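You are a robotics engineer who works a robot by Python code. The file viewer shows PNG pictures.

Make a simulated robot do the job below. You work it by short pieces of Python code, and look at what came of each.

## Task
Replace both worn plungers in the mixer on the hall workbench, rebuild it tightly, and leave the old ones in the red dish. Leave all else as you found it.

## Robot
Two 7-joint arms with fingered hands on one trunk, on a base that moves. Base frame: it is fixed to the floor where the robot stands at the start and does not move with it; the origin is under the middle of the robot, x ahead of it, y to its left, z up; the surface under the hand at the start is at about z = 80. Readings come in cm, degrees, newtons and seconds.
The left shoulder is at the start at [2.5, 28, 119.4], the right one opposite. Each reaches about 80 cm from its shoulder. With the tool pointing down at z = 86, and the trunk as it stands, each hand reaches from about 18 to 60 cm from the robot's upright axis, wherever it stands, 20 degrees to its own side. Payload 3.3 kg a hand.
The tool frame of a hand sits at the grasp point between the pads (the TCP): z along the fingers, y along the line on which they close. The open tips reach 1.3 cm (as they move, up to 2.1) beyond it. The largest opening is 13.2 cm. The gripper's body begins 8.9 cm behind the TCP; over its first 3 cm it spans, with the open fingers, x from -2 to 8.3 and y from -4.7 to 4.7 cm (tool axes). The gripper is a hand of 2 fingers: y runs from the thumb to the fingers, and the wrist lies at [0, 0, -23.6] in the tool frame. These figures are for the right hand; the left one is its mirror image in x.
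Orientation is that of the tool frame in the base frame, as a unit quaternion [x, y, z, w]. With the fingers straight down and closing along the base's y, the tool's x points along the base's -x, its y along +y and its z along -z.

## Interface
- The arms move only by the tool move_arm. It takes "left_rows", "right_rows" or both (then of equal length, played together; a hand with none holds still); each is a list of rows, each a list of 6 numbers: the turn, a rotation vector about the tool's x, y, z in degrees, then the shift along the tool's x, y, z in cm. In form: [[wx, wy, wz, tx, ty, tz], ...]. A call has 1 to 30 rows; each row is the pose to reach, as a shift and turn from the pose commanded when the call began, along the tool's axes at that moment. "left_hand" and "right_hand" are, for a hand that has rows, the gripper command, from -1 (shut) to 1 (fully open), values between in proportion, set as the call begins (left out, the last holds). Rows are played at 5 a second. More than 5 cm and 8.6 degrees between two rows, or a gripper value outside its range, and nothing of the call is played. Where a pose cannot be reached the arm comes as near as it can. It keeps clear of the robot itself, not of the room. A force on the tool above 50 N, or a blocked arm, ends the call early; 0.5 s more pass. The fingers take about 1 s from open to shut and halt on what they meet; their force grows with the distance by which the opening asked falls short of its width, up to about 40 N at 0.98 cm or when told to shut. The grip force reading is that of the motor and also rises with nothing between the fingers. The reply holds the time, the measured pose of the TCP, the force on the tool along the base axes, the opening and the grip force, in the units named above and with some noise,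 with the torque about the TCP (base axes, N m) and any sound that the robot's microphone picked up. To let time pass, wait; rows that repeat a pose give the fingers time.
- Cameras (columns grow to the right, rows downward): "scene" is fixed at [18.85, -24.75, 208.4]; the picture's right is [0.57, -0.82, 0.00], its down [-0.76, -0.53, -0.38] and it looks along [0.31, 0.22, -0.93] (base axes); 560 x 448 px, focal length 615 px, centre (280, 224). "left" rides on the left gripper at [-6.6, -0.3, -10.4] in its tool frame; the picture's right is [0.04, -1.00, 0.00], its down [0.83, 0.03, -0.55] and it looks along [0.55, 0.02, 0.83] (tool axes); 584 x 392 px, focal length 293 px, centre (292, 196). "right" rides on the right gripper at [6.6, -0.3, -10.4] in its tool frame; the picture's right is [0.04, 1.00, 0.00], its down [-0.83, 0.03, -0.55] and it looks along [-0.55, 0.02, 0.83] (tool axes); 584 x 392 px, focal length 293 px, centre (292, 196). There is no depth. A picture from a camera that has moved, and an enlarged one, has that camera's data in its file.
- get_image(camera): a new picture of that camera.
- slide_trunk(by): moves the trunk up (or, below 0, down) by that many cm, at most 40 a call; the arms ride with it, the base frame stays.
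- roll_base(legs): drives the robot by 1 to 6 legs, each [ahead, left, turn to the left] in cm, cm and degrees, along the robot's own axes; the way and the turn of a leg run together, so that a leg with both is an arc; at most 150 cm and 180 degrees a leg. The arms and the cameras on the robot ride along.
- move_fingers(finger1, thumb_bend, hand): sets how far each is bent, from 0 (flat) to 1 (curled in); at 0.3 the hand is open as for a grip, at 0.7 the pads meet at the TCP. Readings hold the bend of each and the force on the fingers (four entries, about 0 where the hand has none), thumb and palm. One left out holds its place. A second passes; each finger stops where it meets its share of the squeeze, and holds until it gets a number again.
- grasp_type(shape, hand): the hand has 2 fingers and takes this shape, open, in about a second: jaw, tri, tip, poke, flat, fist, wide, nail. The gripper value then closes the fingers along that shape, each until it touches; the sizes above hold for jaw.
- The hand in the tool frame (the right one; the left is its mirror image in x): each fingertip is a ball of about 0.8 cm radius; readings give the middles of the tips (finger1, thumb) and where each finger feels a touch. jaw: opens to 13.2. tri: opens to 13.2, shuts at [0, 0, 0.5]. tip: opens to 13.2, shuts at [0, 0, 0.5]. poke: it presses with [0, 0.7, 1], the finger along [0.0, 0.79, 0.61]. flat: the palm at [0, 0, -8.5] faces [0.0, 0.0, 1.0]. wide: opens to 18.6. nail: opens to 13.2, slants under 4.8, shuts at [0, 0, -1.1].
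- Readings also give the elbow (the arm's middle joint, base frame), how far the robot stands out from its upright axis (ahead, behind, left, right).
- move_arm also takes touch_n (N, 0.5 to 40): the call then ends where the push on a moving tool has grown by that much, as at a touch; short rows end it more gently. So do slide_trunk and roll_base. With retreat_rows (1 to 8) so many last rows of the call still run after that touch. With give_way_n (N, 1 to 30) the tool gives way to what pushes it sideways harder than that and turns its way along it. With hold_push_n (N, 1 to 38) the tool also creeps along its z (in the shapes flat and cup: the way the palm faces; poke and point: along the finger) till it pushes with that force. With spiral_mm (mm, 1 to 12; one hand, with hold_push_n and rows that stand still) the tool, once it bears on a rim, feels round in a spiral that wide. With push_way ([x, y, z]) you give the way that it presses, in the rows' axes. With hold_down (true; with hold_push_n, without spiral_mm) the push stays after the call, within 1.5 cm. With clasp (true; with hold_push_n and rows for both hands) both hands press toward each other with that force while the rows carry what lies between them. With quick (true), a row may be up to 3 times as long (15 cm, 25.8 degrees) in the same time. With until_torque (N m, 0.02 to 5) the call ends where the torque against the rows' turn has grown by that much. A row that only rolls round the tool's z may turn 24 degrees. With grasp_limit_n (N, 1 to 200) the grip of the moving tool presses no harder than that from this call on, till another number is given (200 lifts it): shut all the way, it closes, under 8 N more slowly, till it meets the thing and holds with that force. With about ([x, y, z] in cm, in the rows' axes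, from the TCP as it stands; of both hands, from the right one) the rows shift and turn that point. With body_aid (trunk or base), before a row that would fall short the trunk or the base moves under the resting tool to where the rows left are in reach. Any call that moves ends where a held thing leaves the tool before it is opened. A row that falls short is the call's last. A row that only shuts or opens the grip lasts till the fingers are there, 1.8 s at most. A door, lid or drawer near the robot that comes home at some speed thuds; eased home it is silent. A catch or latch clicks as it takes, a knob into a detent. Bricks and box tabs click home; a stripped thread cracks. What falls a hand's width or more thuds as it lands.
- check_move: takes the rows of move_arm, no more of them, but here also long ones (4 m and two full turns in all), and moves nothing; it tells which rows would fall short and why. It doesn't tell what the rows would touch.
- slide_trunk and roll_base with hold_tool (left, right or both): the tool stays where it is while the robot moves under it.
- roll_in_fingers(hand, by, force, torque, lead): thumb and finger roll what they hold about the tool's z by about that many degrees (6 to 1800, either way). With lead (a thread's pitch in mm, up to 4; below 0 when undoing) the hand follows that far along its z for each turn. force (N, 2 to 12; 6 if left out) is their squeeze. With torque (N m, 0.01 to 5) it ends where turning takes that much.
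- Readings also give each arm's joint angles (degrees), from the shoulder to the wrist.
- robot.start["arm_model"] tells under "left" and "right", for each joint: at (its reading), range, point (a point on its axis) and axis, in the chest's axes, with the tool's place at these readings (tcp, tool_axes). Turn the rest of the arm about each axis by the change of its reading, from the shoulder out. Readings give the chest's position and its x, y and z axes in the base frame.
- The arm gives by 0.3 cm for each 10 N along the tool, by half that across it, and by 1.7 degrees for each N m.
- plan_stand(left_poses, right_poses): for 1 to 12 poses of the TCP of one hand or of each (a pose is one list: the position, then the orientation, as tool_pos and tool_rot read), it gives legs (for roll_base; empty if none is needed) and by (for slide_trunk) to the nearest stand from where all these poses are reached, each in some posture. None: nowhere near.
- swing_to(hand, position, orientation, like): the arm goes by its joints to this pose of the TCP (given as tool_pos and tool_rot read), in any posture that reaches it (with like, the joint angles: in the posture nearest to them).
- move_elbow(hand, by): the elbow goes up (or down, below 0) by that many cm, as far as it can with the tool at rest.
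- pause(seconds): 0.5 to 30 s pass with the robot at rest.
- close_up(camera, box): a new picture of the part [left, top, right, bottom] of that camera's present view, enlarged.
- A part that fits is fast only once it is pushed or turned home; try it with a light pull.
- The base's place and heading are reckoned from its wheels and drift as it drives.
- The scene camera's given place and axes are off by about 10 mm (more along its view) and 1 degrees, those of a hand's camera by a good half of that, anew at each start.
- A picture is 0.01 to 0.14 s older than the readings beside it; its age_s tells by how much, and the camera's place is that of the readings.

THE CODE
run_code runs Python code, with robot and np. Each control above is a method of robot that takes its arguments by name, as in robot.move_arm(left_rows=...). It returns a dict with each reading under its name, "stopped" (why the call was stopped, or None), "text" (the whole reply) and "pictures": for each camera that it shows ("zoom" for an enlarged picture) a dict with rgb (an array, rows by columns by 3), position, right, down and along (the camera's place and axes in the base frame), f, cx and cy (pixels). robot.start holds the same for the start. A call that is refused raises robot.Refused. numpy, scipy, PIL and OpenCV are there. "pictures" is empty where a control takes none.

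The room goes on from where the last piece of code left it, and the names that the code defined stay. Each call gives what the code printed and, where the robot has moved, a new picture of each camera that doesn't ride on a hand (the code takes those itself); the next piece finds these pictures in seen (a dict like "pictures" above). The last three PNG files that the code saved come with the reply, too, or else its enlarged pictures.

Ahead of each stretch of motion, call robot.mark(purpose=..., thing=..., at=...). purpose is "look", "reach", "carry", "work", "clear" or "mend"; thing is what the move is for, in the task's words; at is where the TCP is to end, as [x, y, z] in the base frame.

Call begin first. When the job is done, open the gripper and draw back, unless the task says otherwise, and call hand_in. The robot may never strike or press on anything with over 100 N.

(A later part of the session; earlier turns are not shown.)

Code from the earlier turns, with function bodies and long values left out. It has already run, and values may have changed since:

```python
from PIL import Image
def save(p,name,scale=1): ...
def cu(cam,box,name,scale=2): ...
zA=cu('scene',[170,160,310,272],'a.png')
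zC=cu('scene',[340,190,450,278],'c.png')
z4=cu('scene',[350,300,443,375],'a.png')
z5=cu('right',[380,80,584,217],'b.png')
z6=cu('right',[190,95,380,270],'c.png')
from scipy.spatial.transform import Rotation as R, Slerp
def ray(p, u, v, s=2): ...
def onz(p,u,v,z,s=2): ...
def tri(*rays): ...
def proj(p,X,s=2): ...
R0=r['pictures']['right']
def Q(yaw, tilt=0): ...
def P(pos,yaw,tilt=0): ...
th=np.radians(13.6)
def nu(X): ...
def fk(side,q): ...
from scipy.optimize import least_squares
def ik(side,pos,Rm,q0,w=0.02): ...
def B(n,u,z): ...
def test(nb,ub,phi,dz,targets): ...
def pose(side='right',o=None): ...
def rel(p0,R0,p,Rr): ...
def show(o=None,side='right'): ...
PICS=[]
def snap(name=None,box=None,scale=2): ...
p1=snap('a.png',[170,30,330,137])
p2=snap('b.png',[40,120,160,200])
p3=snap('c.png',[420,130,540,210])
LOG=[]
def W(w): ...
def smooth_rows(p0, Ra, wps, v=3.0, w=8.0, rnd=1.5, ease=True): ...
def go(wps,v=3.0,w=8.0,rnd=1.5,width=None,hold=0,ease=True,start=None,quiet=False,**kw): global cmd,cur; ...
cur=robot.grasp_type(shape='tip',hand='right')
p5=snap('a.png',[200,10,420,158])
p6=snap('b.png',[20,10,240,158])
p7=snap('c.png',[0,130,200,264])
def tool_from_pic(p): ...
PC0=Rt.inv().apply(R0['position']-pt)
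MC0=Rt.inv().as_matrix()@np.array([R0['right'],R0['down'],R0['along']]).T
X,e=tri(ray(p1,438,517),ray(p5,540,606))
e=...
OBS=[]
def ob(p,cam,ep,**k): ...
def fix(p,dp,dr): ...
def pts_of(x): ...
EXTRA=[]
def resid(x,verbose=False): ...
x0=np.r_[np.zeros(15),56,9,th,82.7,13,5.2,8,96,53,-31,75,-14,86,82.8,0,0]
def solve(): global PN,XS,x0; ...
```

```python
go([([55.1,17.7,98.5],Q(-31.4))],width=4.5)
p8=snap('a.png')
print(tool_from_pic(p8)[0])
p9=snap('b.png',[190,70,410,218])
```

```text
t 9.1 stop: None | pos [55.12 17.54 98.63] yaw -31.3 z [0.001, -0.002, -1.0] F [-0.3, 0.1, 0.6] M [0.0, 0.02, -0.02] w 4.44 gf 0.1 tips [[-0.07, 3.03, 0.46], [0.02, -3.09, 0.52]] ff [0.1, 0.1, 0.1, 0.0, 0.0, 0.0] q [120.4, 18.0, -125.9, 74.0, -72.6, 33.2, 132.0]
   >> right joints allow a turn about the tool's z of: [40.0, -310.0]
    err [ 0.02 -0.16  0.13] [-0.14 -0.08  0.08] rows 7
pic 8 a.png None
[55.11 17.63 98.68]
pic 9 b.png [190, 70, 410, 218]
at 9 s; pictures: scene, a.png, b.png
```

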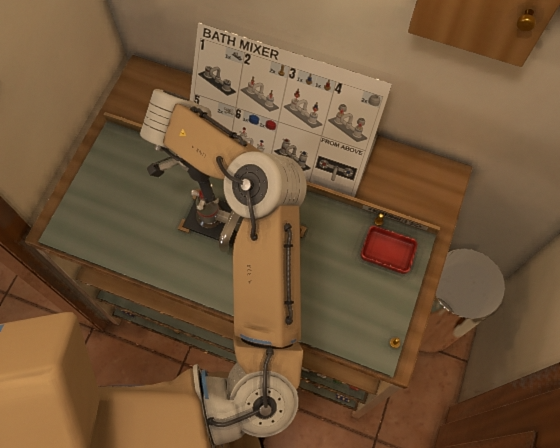

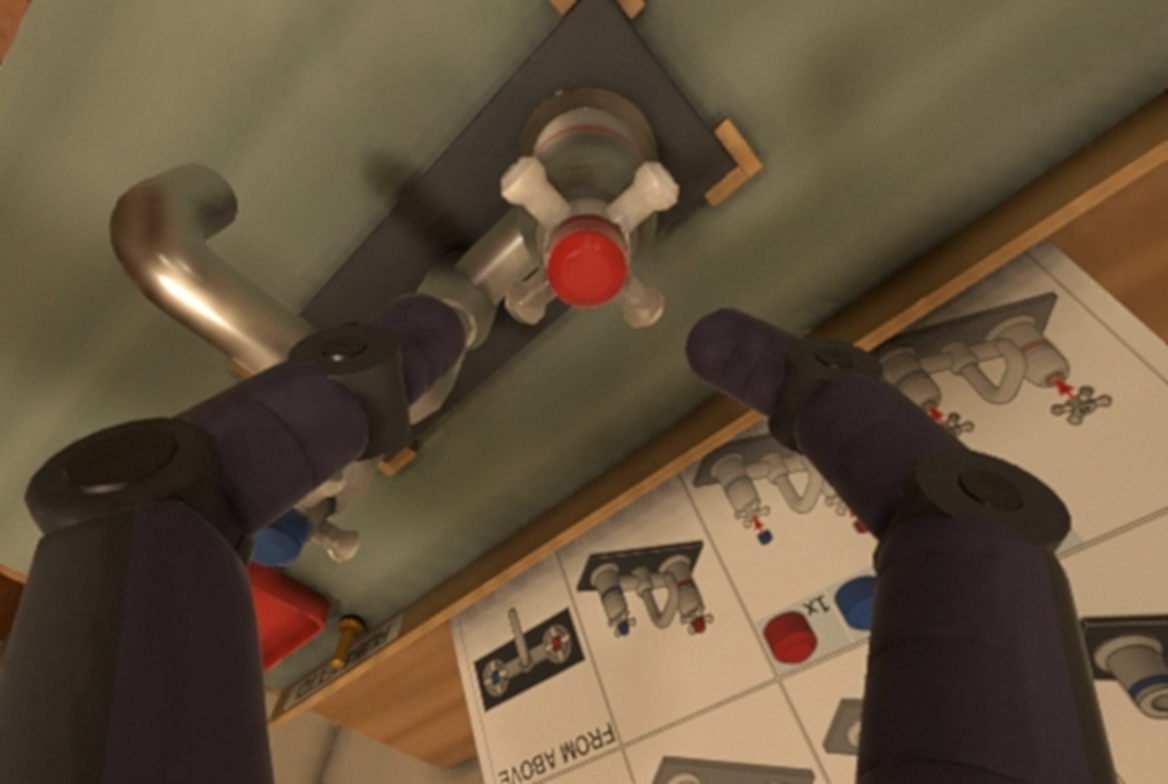

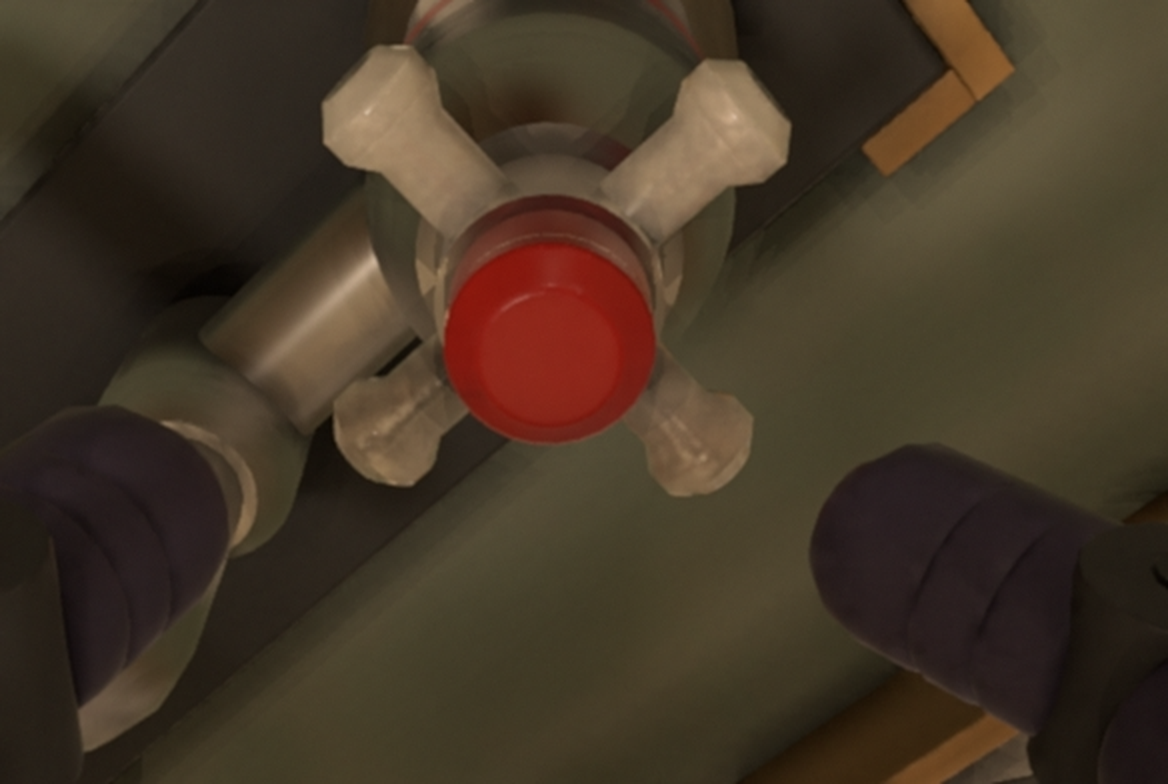

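```python
p10=snap('c.png',[100,230,260,370])
def update_mount():
    global PC0,MC0
    seenp=set();ps=[];ms=[]
    for p in [dict(R0,tool=pose('right',robot.start))]+PICS:
        key=tuple(p['tool'][0])
        if key in seenp: continue
        seenp.add(key);pt,Rt=p['tool']
        ps.append(Rt.inv().apply(p['position']-pt));ms.append(Rt.inv()*R.from_matrix(np.array([p['right'],p['down'],p['along']]).T))
    ps=np.array(ps);med=np.median(ps,0);ok=np.linalg.norm(ps-med,axis=1)<0.25
    PC0=ps[ok].mean(0);MC0=R.concatenate([m for m,k in zip(ms,ok) if k]).mean().as_matrix();print(PC0,ok.sum(),np.round(MC0.T,4).tolist())
update_mount()
ob(p9,'r',1,hot=(550,357),FL=(1015,69))
ob(p8,'r',1,rp=(339,661),FR=(390,474))
TIPS=[(p9,[0,3.05,0.5],(915,548)),(p9,[0,-3.07,0.5],(112,520)),(p3,[0,7.42,0.5],(462,485)),(p2,[0,-7.42,0.5],(600,447))]
def tipres(x):
    r=[]
    for p,tp,uv in TIPS:
        pt,Rt=tool_from_pic(p);X=pt+Rt.apply(tp);q=fix(p,x[:3],x[3:6])
        r+=list((proj(q,X)-uv)/2/p['f']*np.linalg.norm(X-q['position'])/0.15)
    return r
solve();print('tips',np.array(tipres(XS))*0.15)
EXTRA=[tipres];solve();print('tips',np.array(tipres(XS))*0.15);resid(XS,True);
```

```text
pic 10 c.png [100, 230, 260, 370]
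[  6.61  -0.3  -10.47] 4 [[0.0402, 0.9992, 0.0004], [-0.8329, 0.0337, -0.5524], [-0.552, 0.0219, 0.8336]]
cost 43.360539388526576
mount [ 0.13  0.65  0.74 -0.12 -0.21  0.59] [0.07 0.19 0.28 0.1  0.17 0.2 ]
scene [-0.32 -0.34 -1.77 -0.12  0.88  1.01] drift [ 0.23 -0.28  0.85]
mixer [57.13 10.    0.22 81.79 13.41  5.33  7.85 94.52] [0.04 0.05 0.   0.37 0.05 0.02 0.04 0.35] 12.794019335358925
pl [ 53.71 -31.37  75.78 -14.74  84.48  81.66] [0.19 0.19 0.16 0.16 0.38 0.39]
{'NL': array([48.96, 21.9 , 81.79]), 'FL': array([59.36, 24.26, 81.79]), 'NR': array([54.9 , -4.25, 81.79]), 'FR': array([65.3 , -1.89, 81.79]), 'hot': array([55.38, 17.61, 94.52]), 'cold': array([58.86,  2.3 , 94.52]), 'fp': array([ 53.71, -31.37,  84.48]), 'rp': array([ 75.78, -14.74,  84.48]), 'fd': array([ 53.71, -31.37,  81.66]), 'rd': array([ 75.78, -14.74,  81.66])}
tips [ 0.08 -0.22  0.21 -0.15  0.06 -0.42  0.34 -0.18]
cost 46.679866452306364
mount [ 0.18  0.44  0.99 -0.18 -0.18  0.44] [0.06 0.06 0.1  0.09 0.17 0.18]
scene [-0.25 -0.15 -1.45 -0.07  0.85  0.86] drift [ 0.13 -0.26  0.84]
mixer [57.15 10.03  0.23 81.5  13.41  5.34  7.86 94.2 ] [0.04 0.05 0.   0.17 0.05 0.02 0.03 0.14] 12.94452963199828
pl [ 53.83 -31.34  75.85 -14.65  84.22  81.4 ] [0.18 0.18 0.16 0.15 0.18 0.19]
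{'NL': array([48.94, 21.91, 81.5 ]), 'FL': array([59.34, 24.3 , 81.5 ]), 'NR': array([54.95, -4.23, 81.5 ]), 'FR': array([65.35, -1.84, 81.5 ]), 'hot': array([55.37, 17.65, 94.2 ]), 'cold': array([58.89,  2.34, 94.2 ]), 'fp': array([ 53.83, -31.34,  84.22]), 'rp': array([ 75.85, -14.65,  84.22]), 'fd': array([ 53.83, -31.34,  81.4 ]), 'rd': array([ 75.85, -14.65,  81.4 ])}
tips [ 0.1  -0.03  0.09  0.02  0.18 -0.19  0.09 -0.  ]
s 0 NL [-0.04, 0.047]
s 0 FL [-0.012, -0.017]
s 0 FR [0.094, -0.017]
s 0 hot [-0.024, -0.002]
s 0 cold [0.004, -0.012]
r 0 NR [0.125, 0.064]
r 0 FR [-0.068, -0.059]
r 0 fp [-0.042, 0.001]
r 0 rp [0.01, 0.019]
r 0 fd [-0.025, -0.005]
s 0 fp [-0.027, -0.005]
s 0 fd [-0.023, -0.041]
s 0 rp [0.008, 0.027]
s 0 rd [0.023, 0.021]
r 1 NL [0.017, -0.022]
r 1 FL [-0.04, -0.028]
r 1 hot [-0.029, -0.052]
r 1 NL [0.04, 0.062]
r 1 FL [-0.0, -0.011]
r 1 hot [0.028, 0.018]
r 1 NR [-0.008, -0.037]
r 1 cold [0.009, 0.024]
r 1 rd [0.074, 0.102]
r 1 hot [0.01, -0.022]
r 1 FL [-0.063, -0.02]
r 1 rp [-0.127, -0.059]
r 1 FR [0.045, 0.021]
at 9 s; pictures: c.png
```

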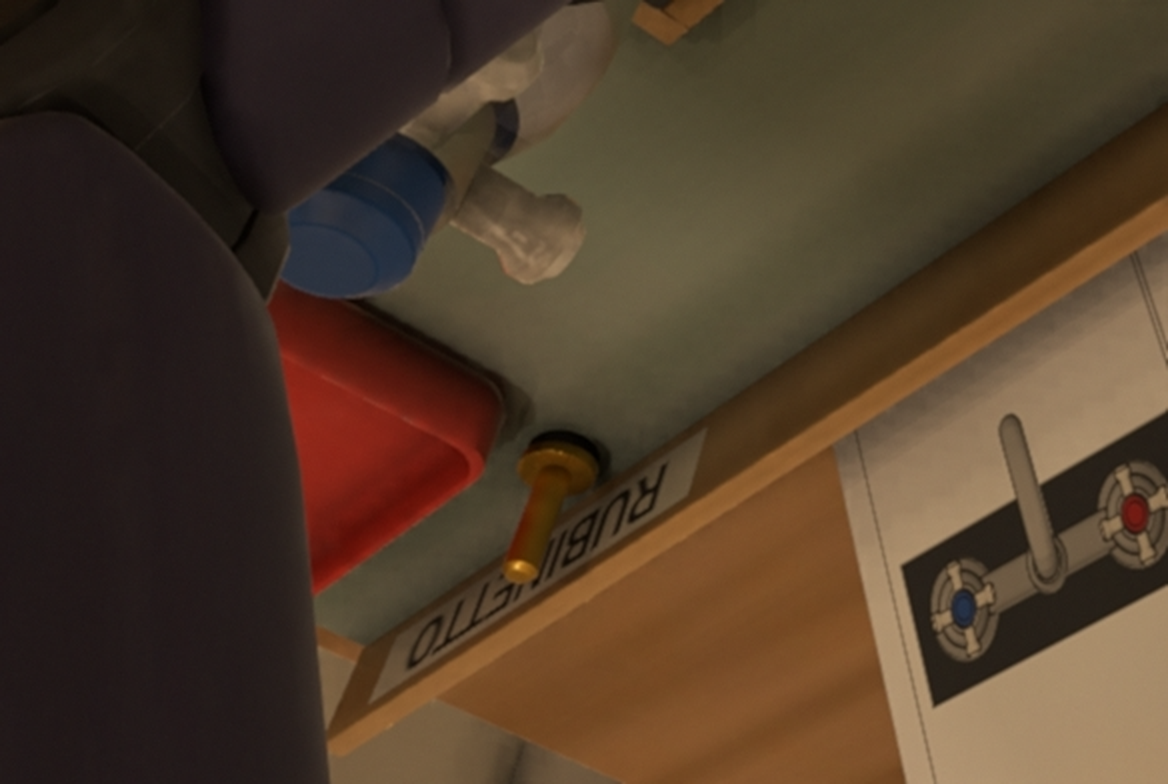

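```python
OBS=[o for o in OBS if not (o[0] is z5 and o[3]=='NR') and not (o[0] is p8 and o[3]=='rp') and not (o[0] is p7)]
ob(z5,'r',0,NR=(162,302)); ob(p10,'r',1,rp=(519,571),rd=(557,464))
def projd(q,X,fs=0,k1=0):
    d=np.array(X)-q['position'];zc=d@q['along'];a=np.array([d@q['right'],d@q['down']])/zc
    a=a*(1+fs+k1*(a@a))
    return (np.array([q['cx'],q['cy']])+q['f']*a+0.5)*2-0.5
def resid2(y,verbose=False):
    x=y[:31];Pn=pts_of(x);r=[]
    for p,cam,ep,n,u,v in OBS:
        k=0 if cam=='r' else 6
        q=fix(p,x[k:k+3],x[k+3:k+6]);X=Pn[n]
        if ep==0 and cam=='r': X=R.from_euler('z',x[14],degrees=True).apply(X)+np.r_[x[12:14],0]
        e=(projd(q,X,*(y[31:33] if cam=='r' else (0,0)))-[u,v])/2/p['f']; dist=np.linalg.norm(X-q['position'])
        r+=list(e*dist/0.04)
        if verbose: print(cam,ep,n,np.round(e*dist,3).tolist())
    r+=list(x[0:3]/0.35)+list(x[3:6]/0.4)+list(x[6:9]/1.0)+list(x[9:12]/0.8)+list(x[12:15]/0.4)+list(x[29:31]/0.05)+list(y[31:33]/0.05)
    for p,tp,uv in TIPS:
        pt,Rt=tool_from_pic(p);X=pt+Rt.apply(tp);q=fix(p,x[:3],x[3:6])
        r+=list((projd(q,X,*y[31:33])-uv)/2/p['f']*np.linalg.norm(X-q['position'])/0.15)
    return np.array(r)
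solve()
s=least_squares(resid2,np.r_[XS,0,0]);print(s.cost,np.round(s.x,3).tolist());resid2(s.x,True);print(pts_of(s.x))
```

```text
cost 29.09306978075432
mount [ 0.18  0.43  0.96 -0.22 -0.07  0.35] [0.06 0.06 0.1  0.1  0.17 0.19]
scene [ 0.1  -0.14 -0.5   0.    0.61  0.55] drift [ 0.04 -0.08  0.38]
mixer [57.06 10.17  0.23 81.9  13.25  5.28  7.79 94.4 ] [0.04 0.05 0.   0.17 0.06 0.02 0.04 0.14] 13.1605085651581
pl [ 54.02 -30.88  75.71 -14.19  84.71  81.76] [0.19 0.19 0.16 0.16 0.18 0.19]
{'NL': array([48.9 , 21.86, 81.9 ]), 'FL': array([59.18, 24.27, 81.9 ]), 'NR': array([54.93, -3.93, 81.9 ]), 'FR': array([65.22, -1.53, 81.9 ]), 'hot': array([55.28, 17.68, 94.4 ]), 'cold': array([58.83,  2.51, 94.4 ]), 'fp': array([ 54.02, -30.88,  84.71]), 'rp': array([ 75.71, -14.19,  84.71]), 'fd': array([ 54.02, -30.88,  81.76]), 'rd': array([ 75.71, -14.19,  81.76])}
26.65806653173696 [0.208, 0.457, 0.998, -0.176, -0.097, 0.211, 0.156, -0.293, -0.341, -0.041, 0.587, 0.437, -0.078, -0.163, 0.405, 57.075, 10.179, 0.232, 81.927, 13.222, 5.264, 7.782, 94.397, 54.118, -30.834, 75.735, -14.11, 84.756, 81.816, 0.004, -0.065, -0.003, 0.006]
s 0 NL [-0.016, 0.009]
s 0 FL [0.021, -0.02]
s 0 FR [0.022, -0.015]
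s 0 hot [-0.024, -0.001]
s 0 cold [-0.005, 0.011]
r 0 FR [-0.025, -0.025]
r 0 fp [-0.029, 0.017]
r 0 rp [0.002, 0.079]
r 0 fd [0.027, -0.043]
s 0 fp [0.017, -0.011]
s 0 fd [-0.004, -0.014]
s 0 rp [-0.003, -0.007]
s 0 rd [-0.008, 0.047]
r 1 NL [-0.01, 0.002]
r 1 FL [-0.015, -0.017]
r 1 hot [-0.013, -0.034]
r 1 NL [0.055, 0.052]
r 1 FL [0.023, 0.001]
r 1 hot [0.044, 0.027]
r 1 NR [-0.015, -0.028]
r 1 cold [0.016, 0.048]
r 1 hot [-0.04, -0.027]
r 1 FL [-0.106, -0.029]
r 1 FR [0.049, 0.044]
r 0 NR [0.026, -0.007]
r 1 rp [-0.014, -0.076]
r 1 rd [0.011, 0.042]
{'NL': array([48.91, 21.83, 81.93]), 'FL': array([59.15, 24.26, 81.93]), 'NR': array([55.  , -3.9 , 81.93]), 'FR': array([65.24, -1.48, 81.93]), 'hot': array([55.29, 17.69, 94.4 ]), 'cold': array([58.87,  2.54, 94.4 ]), 'fp': array([ 54.12, -30.83,  84.76]), 'rp': array([ 75.73, -14.11,  84.76]), 'fd': array([ 54.12, -30.83,  81.82]), 'rd': array([ 75.73, -14.11,  81.82])}
at 9 s; pictures: none, as the robot has not moved
```

```python
from PIL import ImageDraw
def C(p): return fix(p,XS[:3],XS[3:6])
def overlay(p,circles,name,points=(),crop=None,sc=2):
    q=C(p);im=Image.fromarray(np.asarray(p['rgb']).astype(np.uint8));im=im.resize((im.width*sc,im.height*sc),Image.LANCZOS);d=ImageDraw.Draw(im)
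    cols=['yellow','cyan','lime','magenta','white','orange']
    for i,(c,z,r_) in enumerate(circles):
        for a in np.arange(0,360,4):
            u,v=proj(q,[c[0]+r_*np.cos(np.radians(a)),c[1]+r_*np.sin(np.radians(a)),z],sc); d.ellipse([u-.8,v-.8,u+.8,v+.8],fill=cols[i%6])
    for X in points:
        u,v=proj(q,X,sc); d.line([u-5,v,u+5,v],fill='lime');d.line([u,v-5,u,v+5],fill='lime')
    if crop: im=im.crop(crop)
    im.save(name)
def fitcirc(p,uvs,c=None,z=None,r_=None,guess=None):
    # fit a level circle to picked outline points; give some of c,z,r_
    q=C(p)
    def un(y):
        y=list(y);cc=c if c is not None else (y.pop(0),y.pop(0));zz=z if z is not None else y.pop(0);rr=r_ if r_ is not None else y.pop(0);return np.array(cc[:2]),zz,rr
    def f(y):
        cc,zz,rr=un(y);return [np.linalg.norm(onz(q,u,v,zz)[:2]-cc)-rr for u,v in uvs]
    g=guess or 90;m=np.mean([onz(q,u,v,z or g) for u,v in uvs],0)
    y0=([] if c is not None else list(m[:2]))+([] if z is not None else [g])+([] if r_ is not None else [1.])
    s=least_squares(f,y0);cc,zz,rr=un(s.x);print('circle',cc,'z %.2f r %.2f'%(zz,rr),'res',np.round(s.fun,2).tolist());return cc,zz,rr
HOT=PN['hot'][:2].copy();COLD=PN['cold'][:2].copy()
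fitcirc(p9,[(479,357),(621,357),(550,287),(550,426)],c=HOT)
fitcirc(p9,[(445,340),(657,345),(550,243),(550,444)],c=HOT)
fitcirc(p9,[(552,196),(485,222),(620,225)],c=HOT,r_=1.0)
fitcirc(p6,[(170,590),(290,695),(215,535),(340,620)],c=COLD)
fitcirc(p6,[(290,506),(403,610),(360,535)],c=COLD)
fitcirc(p5,[(371,330),(525,206),(683,360),(430,238),(640,255)],c=HOT,guess=82)
for a,b in [((375,108),(335,555)),((733,120),(735,548))]:
    pass
a=np.radians(13.16);N=np.array([np.cos(a),np.sin(a),0]);U=np.array([-np.sin(a),np.cos(a),0]);H3=np.r_[HOT,0];C3=np.r_[COLD,0];Z=np.array([0,0,1.])
pts=[c+d*2.55+Z*92.55 for c in (H3,C3) for d in (N,-N,U,-U)]
overlay(p9,[(HOT,94.4,.68),(HOT,94.15,1.02),(HOT,93.2,1.0),(HOT,91.9,1.2),(HOT,91.3,1.55)],'a.png',pts)
overlay(p6,[(COLD,94.4,.68),(COLD,94.15,1.02),(COLD,93.2,1.0),(COLD,91.9,1.2),(COLD,91.3,1.55),(COLD,87,2.3)],'b.png',pts)
```

```text
circle [55.28 17.68] z 94.49 r 0.70 res [-0.05, 0.02, 0.01, 0.01]
circle [55.28 17.68] z 94.22 r 1.04 res [-0.04, 0.04, 0.0, -0.0]
circle [55.28 17.68] z 92.62 r 1.00 res [0.0, -0.03, 0.04]
circle [58.83  2.51] z 94.05 r 1.03 res [-0.0, -0.02, 0.04, -0.03]
circle [58.83  2.51] z 88.08 r 3.05 res [0.4, 0.02, -0.42]
circle [55.28 17.68] z 82.46 r 2.99 res [-0.02, -0.01, 0.01, 0.01, 0.02]
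at 9 s; pictures: a.png, b.png
```

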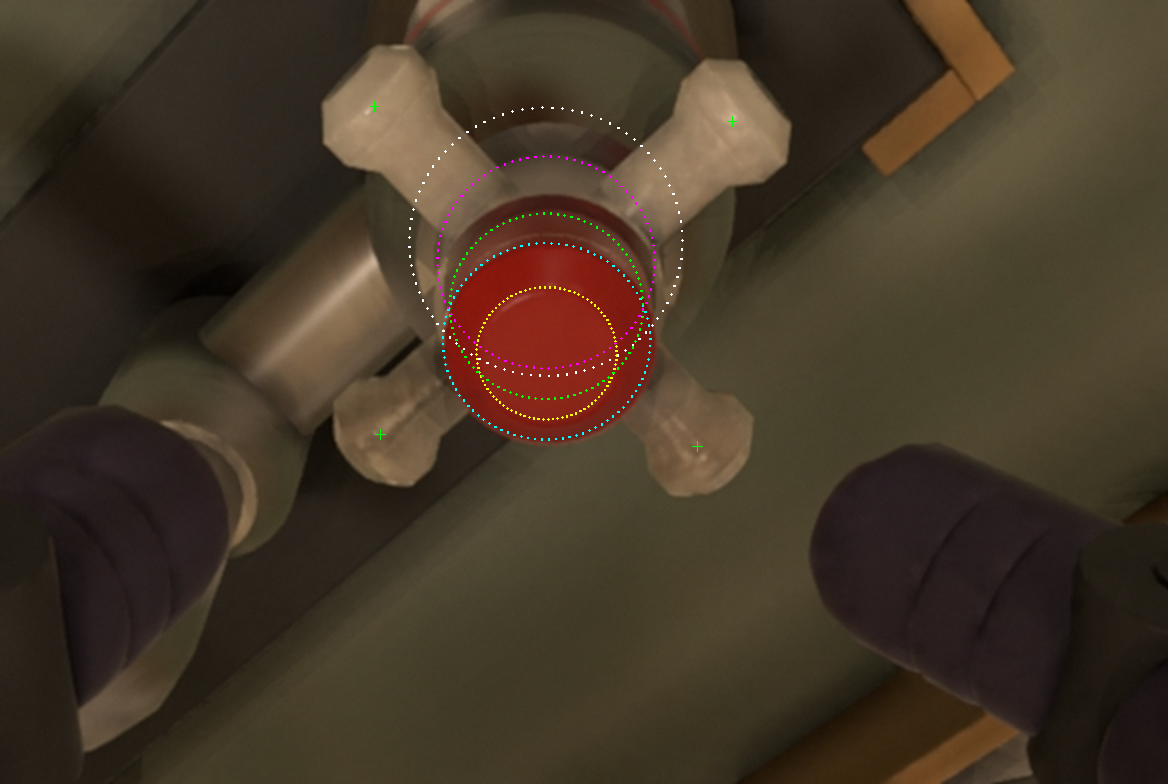

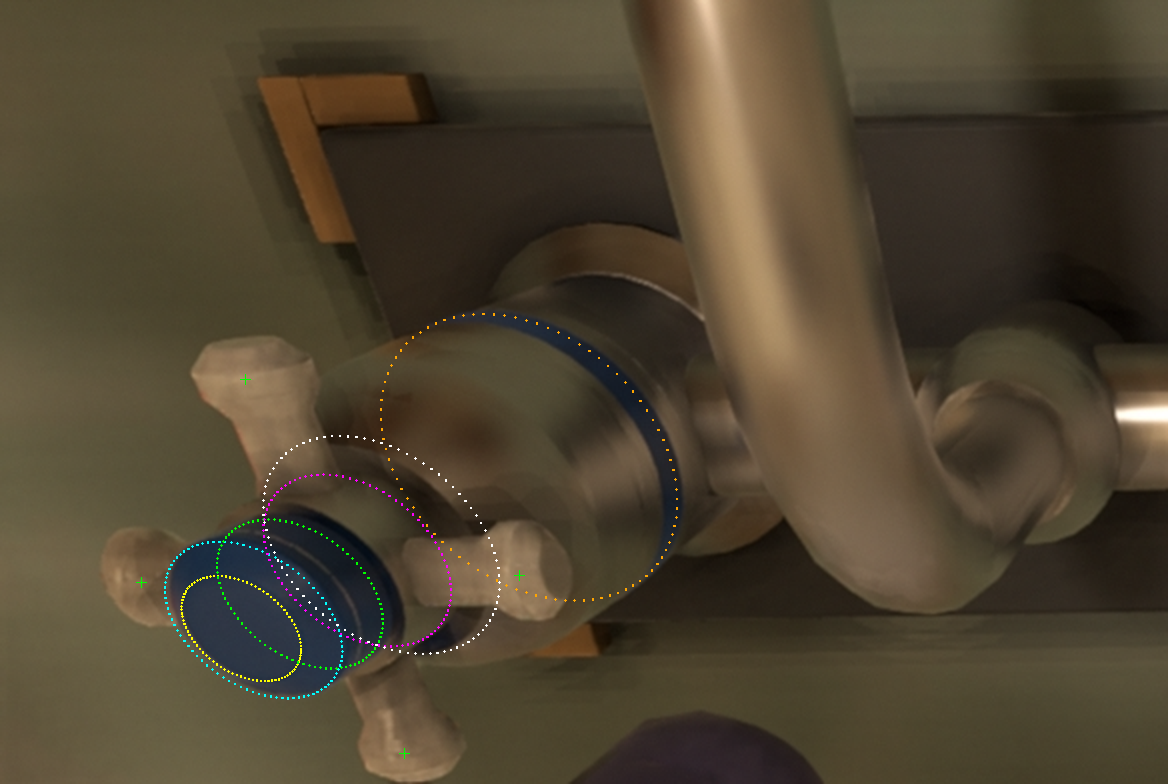

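```python
def true_pose():
    p=robot.get_image(camera='right')['pictures']['right']; p['tool']=pose(); PICS.append(p)
    return tool_from_pic(p)
def where(tgt=None):
    pt,Rt=true_pose();x=Rt.apply([-1,0,0])
    print('   true',pt,'yaw %.1f'%np.degrees(np.arctan2(x[1],x[0])),'z',np.round(Rt.apply([0,0,1]),4).tolist(), '' if tgt is None else ('off %s tool-frame %s'%(pt[:2]-tgt[:2],Rt.inv().apply(np.r_[pt[:2]-tgt[:2],0])[:2])))
    return pt,Rt
cmd=where(HOT)
go([([*HOT,94.4],Q(-31.4))],v=2,width=3.4)
where(HOT)
p=snap('a.png',[190,90,410,238])
overlay(p,[(HOT,94.4,.68),(HOT,94.15,1.02),(HOT,93.1,1.02)],'b.png')
```

```text
true [55.09 17.59 98.69] yaw -31.4 z [0.0019, -0.003, -1.0] off [-0.19 -0.09] tool-frame [ 0.11 -0.17]
t 10.4 stop: None | pos [55.17 17.5  94.3 ] yaw -31.3 z [-0.006, 0.002, -1.0] F [-0.6, -0.3, -0.1] M [-0.04, -0.05, -0.03] w 3.36 gf 0.0 tips [[0.0, 2.51, 0.52], [-0.01, -2.48, 0.52]] ff [0.1, 0.0, 0.0, 0.1, 0.1, 0.1] q [114.9, 19.5, -125.0, 75.1, -69.2, 28.1, 133.4]
   >> right joints allow a turn about the tool's z of: [40.0, -310.0]
    err [-0.11 -0.18 -0.1 ] [0.09 0.33 0.08] rows 4
   true [55.09 17.56 94.38] yaw -31.3 z [-0.0041, 0.0017, -1.0] off [-0.19 -0.12] tool-frame [ 0.1 -0.2]
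pic 13 a.png [190, 90, 410, 238]
at 10 s; pictures: scene, a.png, b.png
```

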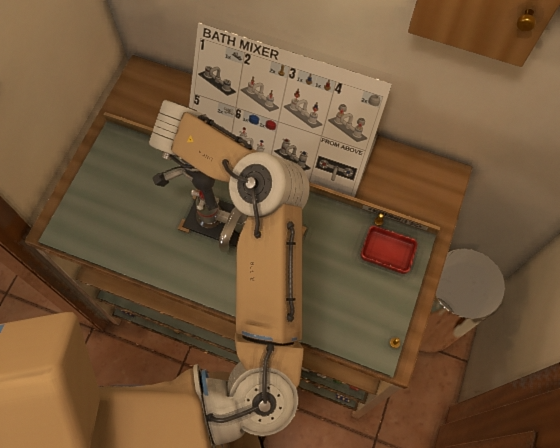

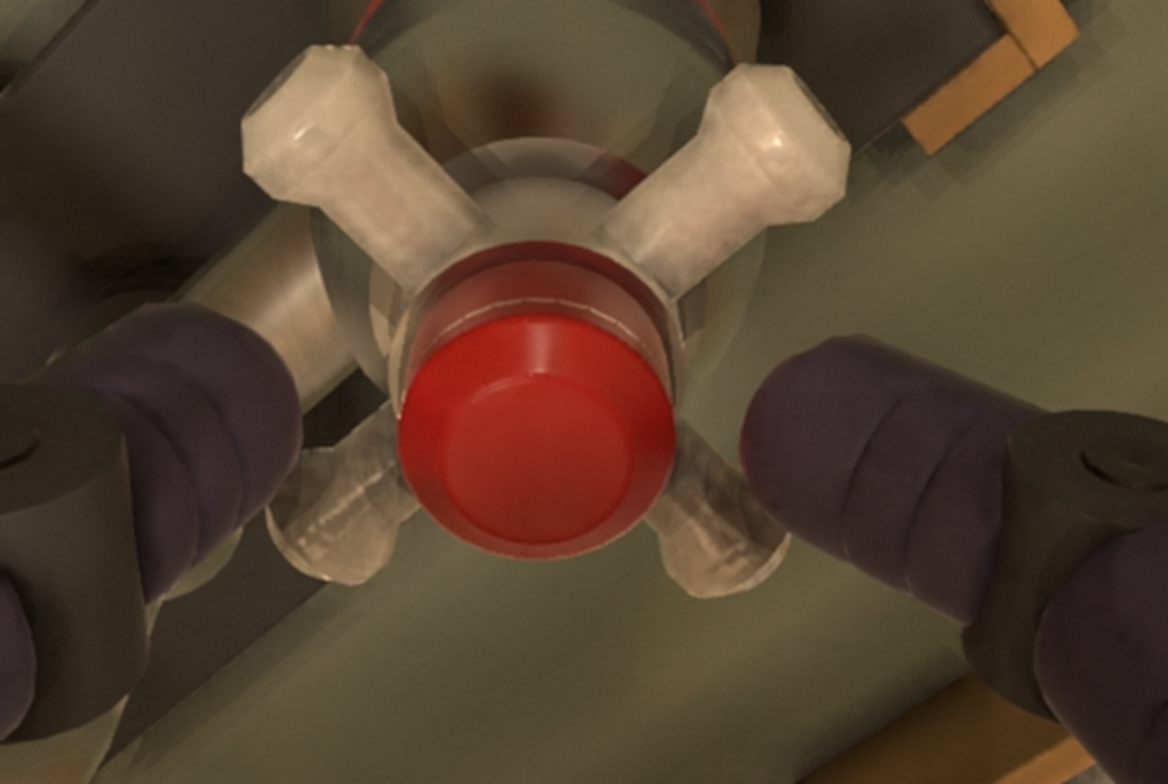

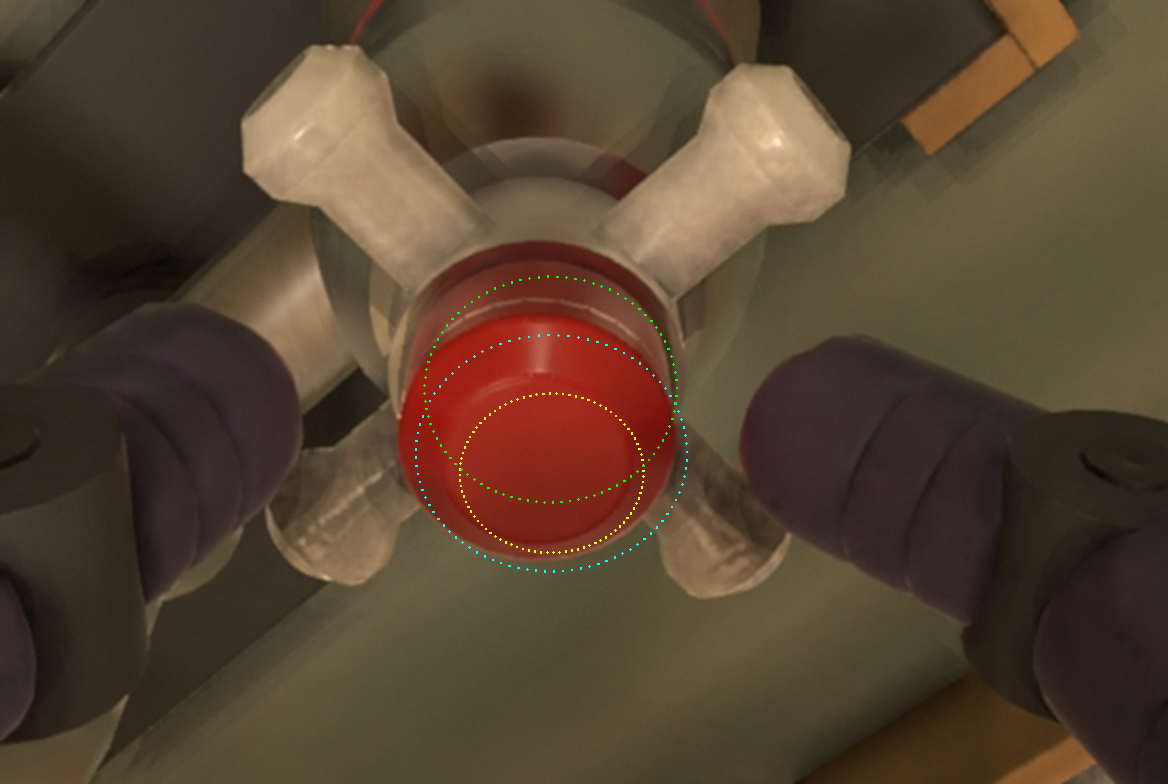

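```python
pa=p
where(HOT)
p=snap('a.png',[190,90,410,238])
print(p['age_s'],pa['age_s'],np.abs(p['rgb'].astype(float)-pa['rgb']).mean())
def intool(p,X):
    pt,Rt=tool_from_pic(p);return Rt.inv().apply(np.array(X)-pt)
for kw in (dict(z=94.2),dict(r_=1.04,guess=94)):
    c,z,r_=fitcirc(pa,[(399,430),(677,436),(538,316),(538,560)],**kw);print(intool(pa,[*c,z]))
for uv,y in (((185,420),-2.48),((855,448),2.51)):
    pt,Rt=tool_from_pic(pa);print(proj(C(pa),pt+Rt.apply([0,y,0.52])))
```

```text
true [55.09 17.56 94.38] yaw -31.3 z [-0.0041, 0.0017, -1.0] off [-0.19 -0.12] tool-frame [ 0.1 -0.2]
pic 15 a.png [190, 90, 410, 238]
0.096 0.096 5.935803687913522
circle [55.09 17.67] z 94.20 r 1.04 res [0.0, 0.0, -0.0, -0.0]
[0.05 0.09 0.18]
circle [55.12 17.65] z 94.15 r 1.04 res [0.0, 0.0, -0.0, -0.0]
[0.02 0.09 0.23]
[199.97 417.78]
[852.33 436.89]
at 10 s; pictures: a.png
```

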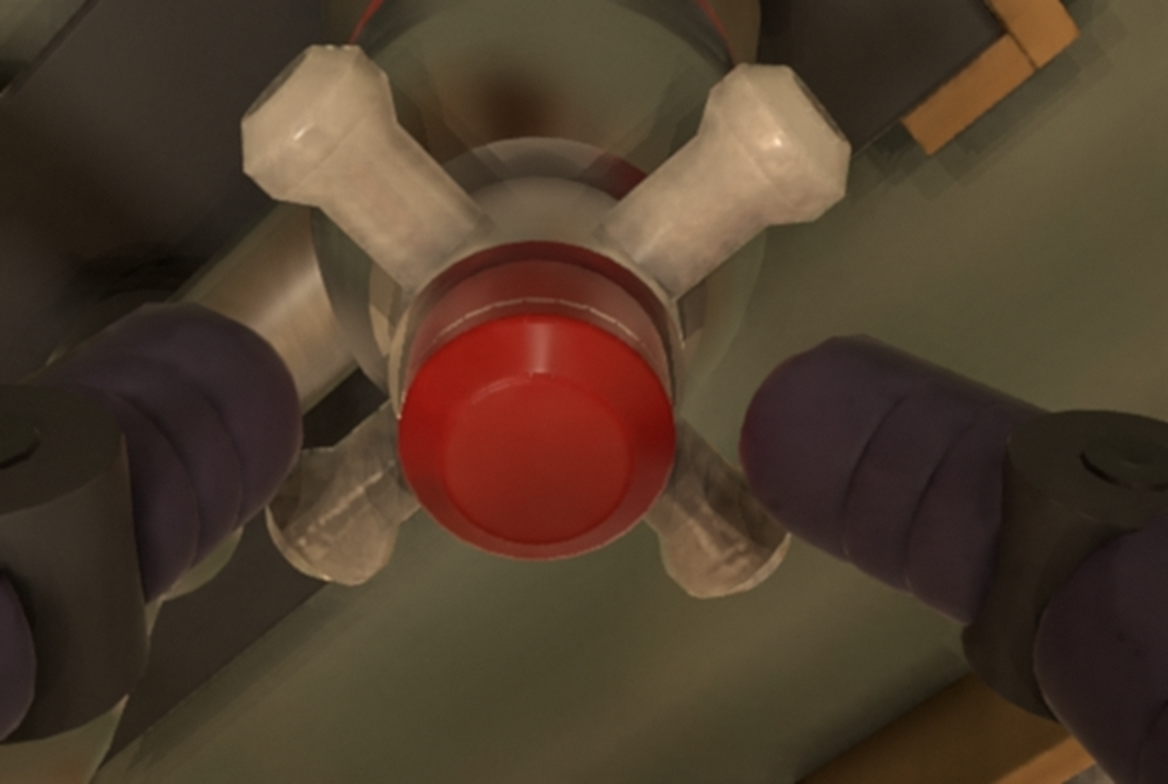

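```python
def tmove(d,rot=(0,0,0),n=1,hold=0,width=None,quiet=False,**kw):
    # plain move in tool axes
    global cur,cmd
    rows=[list(map(float,np.r_[np.array(rot)*s,np.array(d)*s])) for s in np.arange(1,n+1)/n]; rows+=[rows[-1]]*hold
    if width is not None: kw['right_hand']=W(width)
    cur=robot.move_arm(right_rows=rows,**kw);LOG.append(cur)
    if cur['stopped'] or 'hold_push_n' in kw or 'give_way_n' in kw: cmd=pose()
    else: cmd=(cmd[0]+cmd[1].apply(d),cmd[1]*R.from_rotvec(np.radians(rot)))
    if not quiet: show()
    return cur
robot.mark(purpose='work',thing='unscrew the red cap',at=[*HOT,94.7])
tmove([0.03,0.08,0],hold=2,width=0,grasp_limit_n=8)
pb=snap('a.png',[190,90,410,238])
cur=robot.roll_in_fingers(hand='right',by=-180,force=8,lead=-1.5);LOG.append(cur);print(cur['text'])
where(HOT)
pc=snap('b.png',[190,90,410,238])
```

```text
t 12.1 stop: None | pos [55.17 17.74 94.23] yaw -31.3 z [-0.006, 0.002, -1.0] F [-1.5, -2.7, 0.2] M [-0.03, 0.03, 0.01] w 1.73 gf 8.0 tips [[-0.04, 1.72, 0.41], [-0.02, -1.61, 0.54]] ff [6.4, 0.0, 0.0, 0.0, 8.3, 0.0] q [114.7, 19.2, -125.2, 74.5, -69.2, 28.3, 133.1]
   >> right joints allow a turn about the tool's z of: [40.0, -310.0]
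pic 16 a.png [190, 90, 410, 238]
t: 33.4
left_tool_pos: [6.79, 36.93, 116.31]
left_tool_rot: [-0.409, 0.913, 0.0, -0.001]
left_contact_force: [-0.5, 0.4, 0.3]
left_mean force: [-0.01, -0.11, -0.02]
left_moment: [0.04, 0.01, 0.02]
left_gripper_width: 13.19
left_grip_force: 0.0
left_shape: jaw
left_bend: [0.3, 0.3]
left_finger forces: [0.1, 0.1, 0.1, 0.1, 0.1, 0.0]
left_fingertips: [[0.01, 7.5, 0.5], [0.05, -7.48, 0.42]]
left_joint angles: [159.7, 27.3, -118.3, 112.1, -76.5, 57.0, -103.8]
left_elbow: [-15.84, 35.48, 144.1]
right_tool_pos: [56.55, 16.8, 94.13]
right_tool_rot: [0.913, -0.407, 0.022, 0.004]
right_contact_force: [0.2, 0.1, -0.1]
right_mean force: [0.37, -0.41, 0.3]
right_moment: [-0.02, -0.03, -0.01]
right_gripper_width: 2.32
right_grip_force: 0.0
right_shape: tip
right_bend: [0.63, 0.63]
right_finger forces: [0.0, 0.0, 0.0, 0.0, 0.0, 0.0]
right_fingertips: [[0.06, 1.99, 0.5], [0.05, -2.11, 0.59]]
right_joint angles: [119.8, 16.1, -137.4, 77.6, -59.4, 32.5, -24.8]
right_elbow: [48.8, -2.07, 131.12]
trunk travel left (down, up): [-47.5, 28.6]
robot x, y, heading: [3.76, -0.86, 48.1]
stands out: [54.4, 29.2, 46.0, 41.7]
chest position: [4.66, -0.14, 119.42]
chest axes: [[0.6664, 0.7451, -0.0292], [-0.7454, 0.6666, -0.0001], [0.0194, 0.0218, 0.9996]]
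fingers rolled: -180.0
strokes: 3
   true [56.62 16.67 94.27] yaw 132.0 z [0.0375, -0.0245, -0.999] off [ 1.34 -1.01] tool-frame [ 1.64 -0.32]
pic 18 b.png [190, 90, 410, 238]
at 33 s; pictures: scene, a.png, b.png
```

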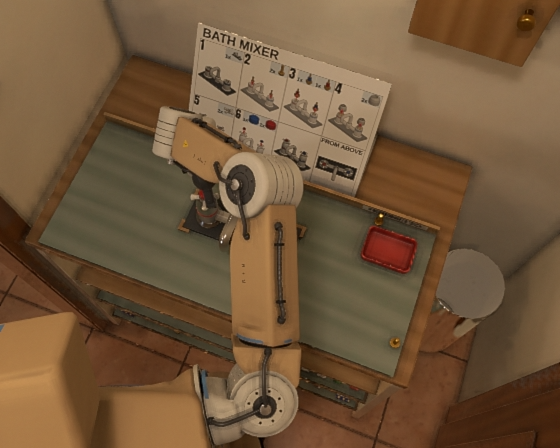

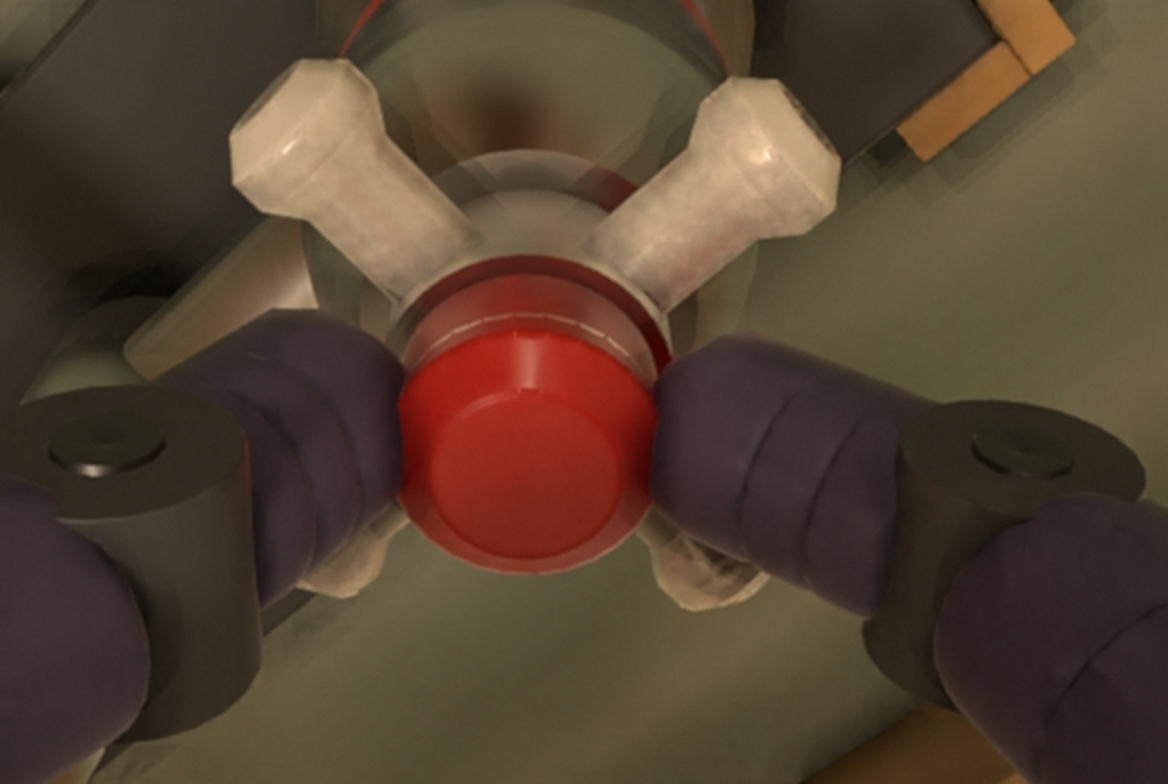

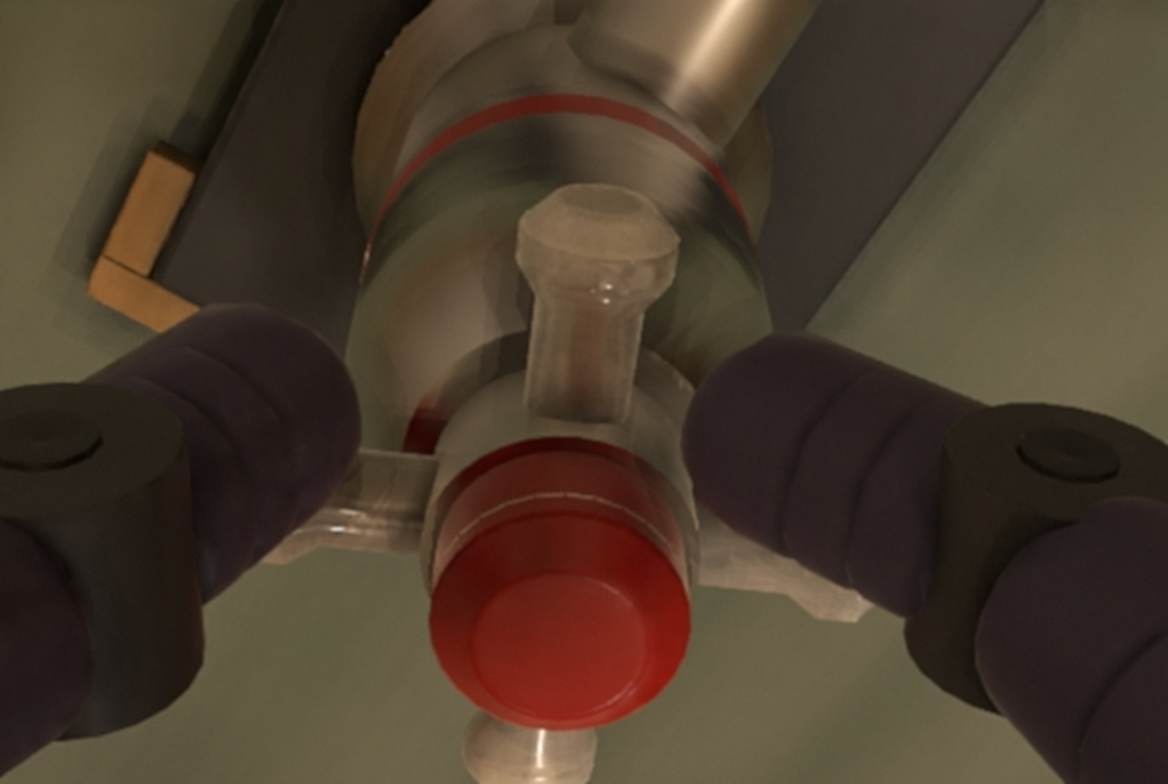

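```python
pd=snap('a.png')
pe=snap('b.png',[140,60,440,262])
for kw in (dict(z=94.2),dict(r_=1.04,guess=94),dict(c=HOT,guess=94)):
    c,z,r_=fitcirc(pc,[(430,620),(692,625),(562,514),(562,729)],**kw);print(intool(pc,[*c,z]))
print('knob',onz(C(pc),598,240,92.55)[:2]-HOT,onz(C(pc),530,752,92.55)[:2]-HOT)
print('bracket',onz(C(pc),87,291,81.9),PN['NL'])
fitcirc(pc,[(565,113),(440,150),(700,165),(395,205)],r_=2.3,guess=87)
overlay(pc,[(HOT,94.4,.68),(HOT,94.15,1.02),(HOT,93.1,1.02),(HOT,87,2.3),(HOT,82.46,3)],'c.png')
```

```text
pic 19 a.png None
pic 20 b.png [140, 60, 440, 262]
circle [55.38 17.56] z 94.20 r 1.03 res [0.01, 0.01, -0.01, -0.01]
[-1.49  0.33  0.  ]
circle [55.32 17.63] z 94.07 r 1.04 res [0.01, 0.01, -0.01, -0.01]
[-1.59  0.33  0.13]
circle [55.28 17.68] z 93.97 r 1.05 res [-0.0, 0.02, -0.01, -0.01]
[-1.66  0.33  0.23]
knob [ 1.69 -2.18] [-1.47  1.92]
bracket [59.2  24.06 81.9 ] [48.9  21.86 81.9 ]
circle [55.24 17.67] z 87.04 r 2.30 res [-0.02, 0.03, 0.0, -0.01]
at 33 s; pictures: a.png, b.png, c.png
```

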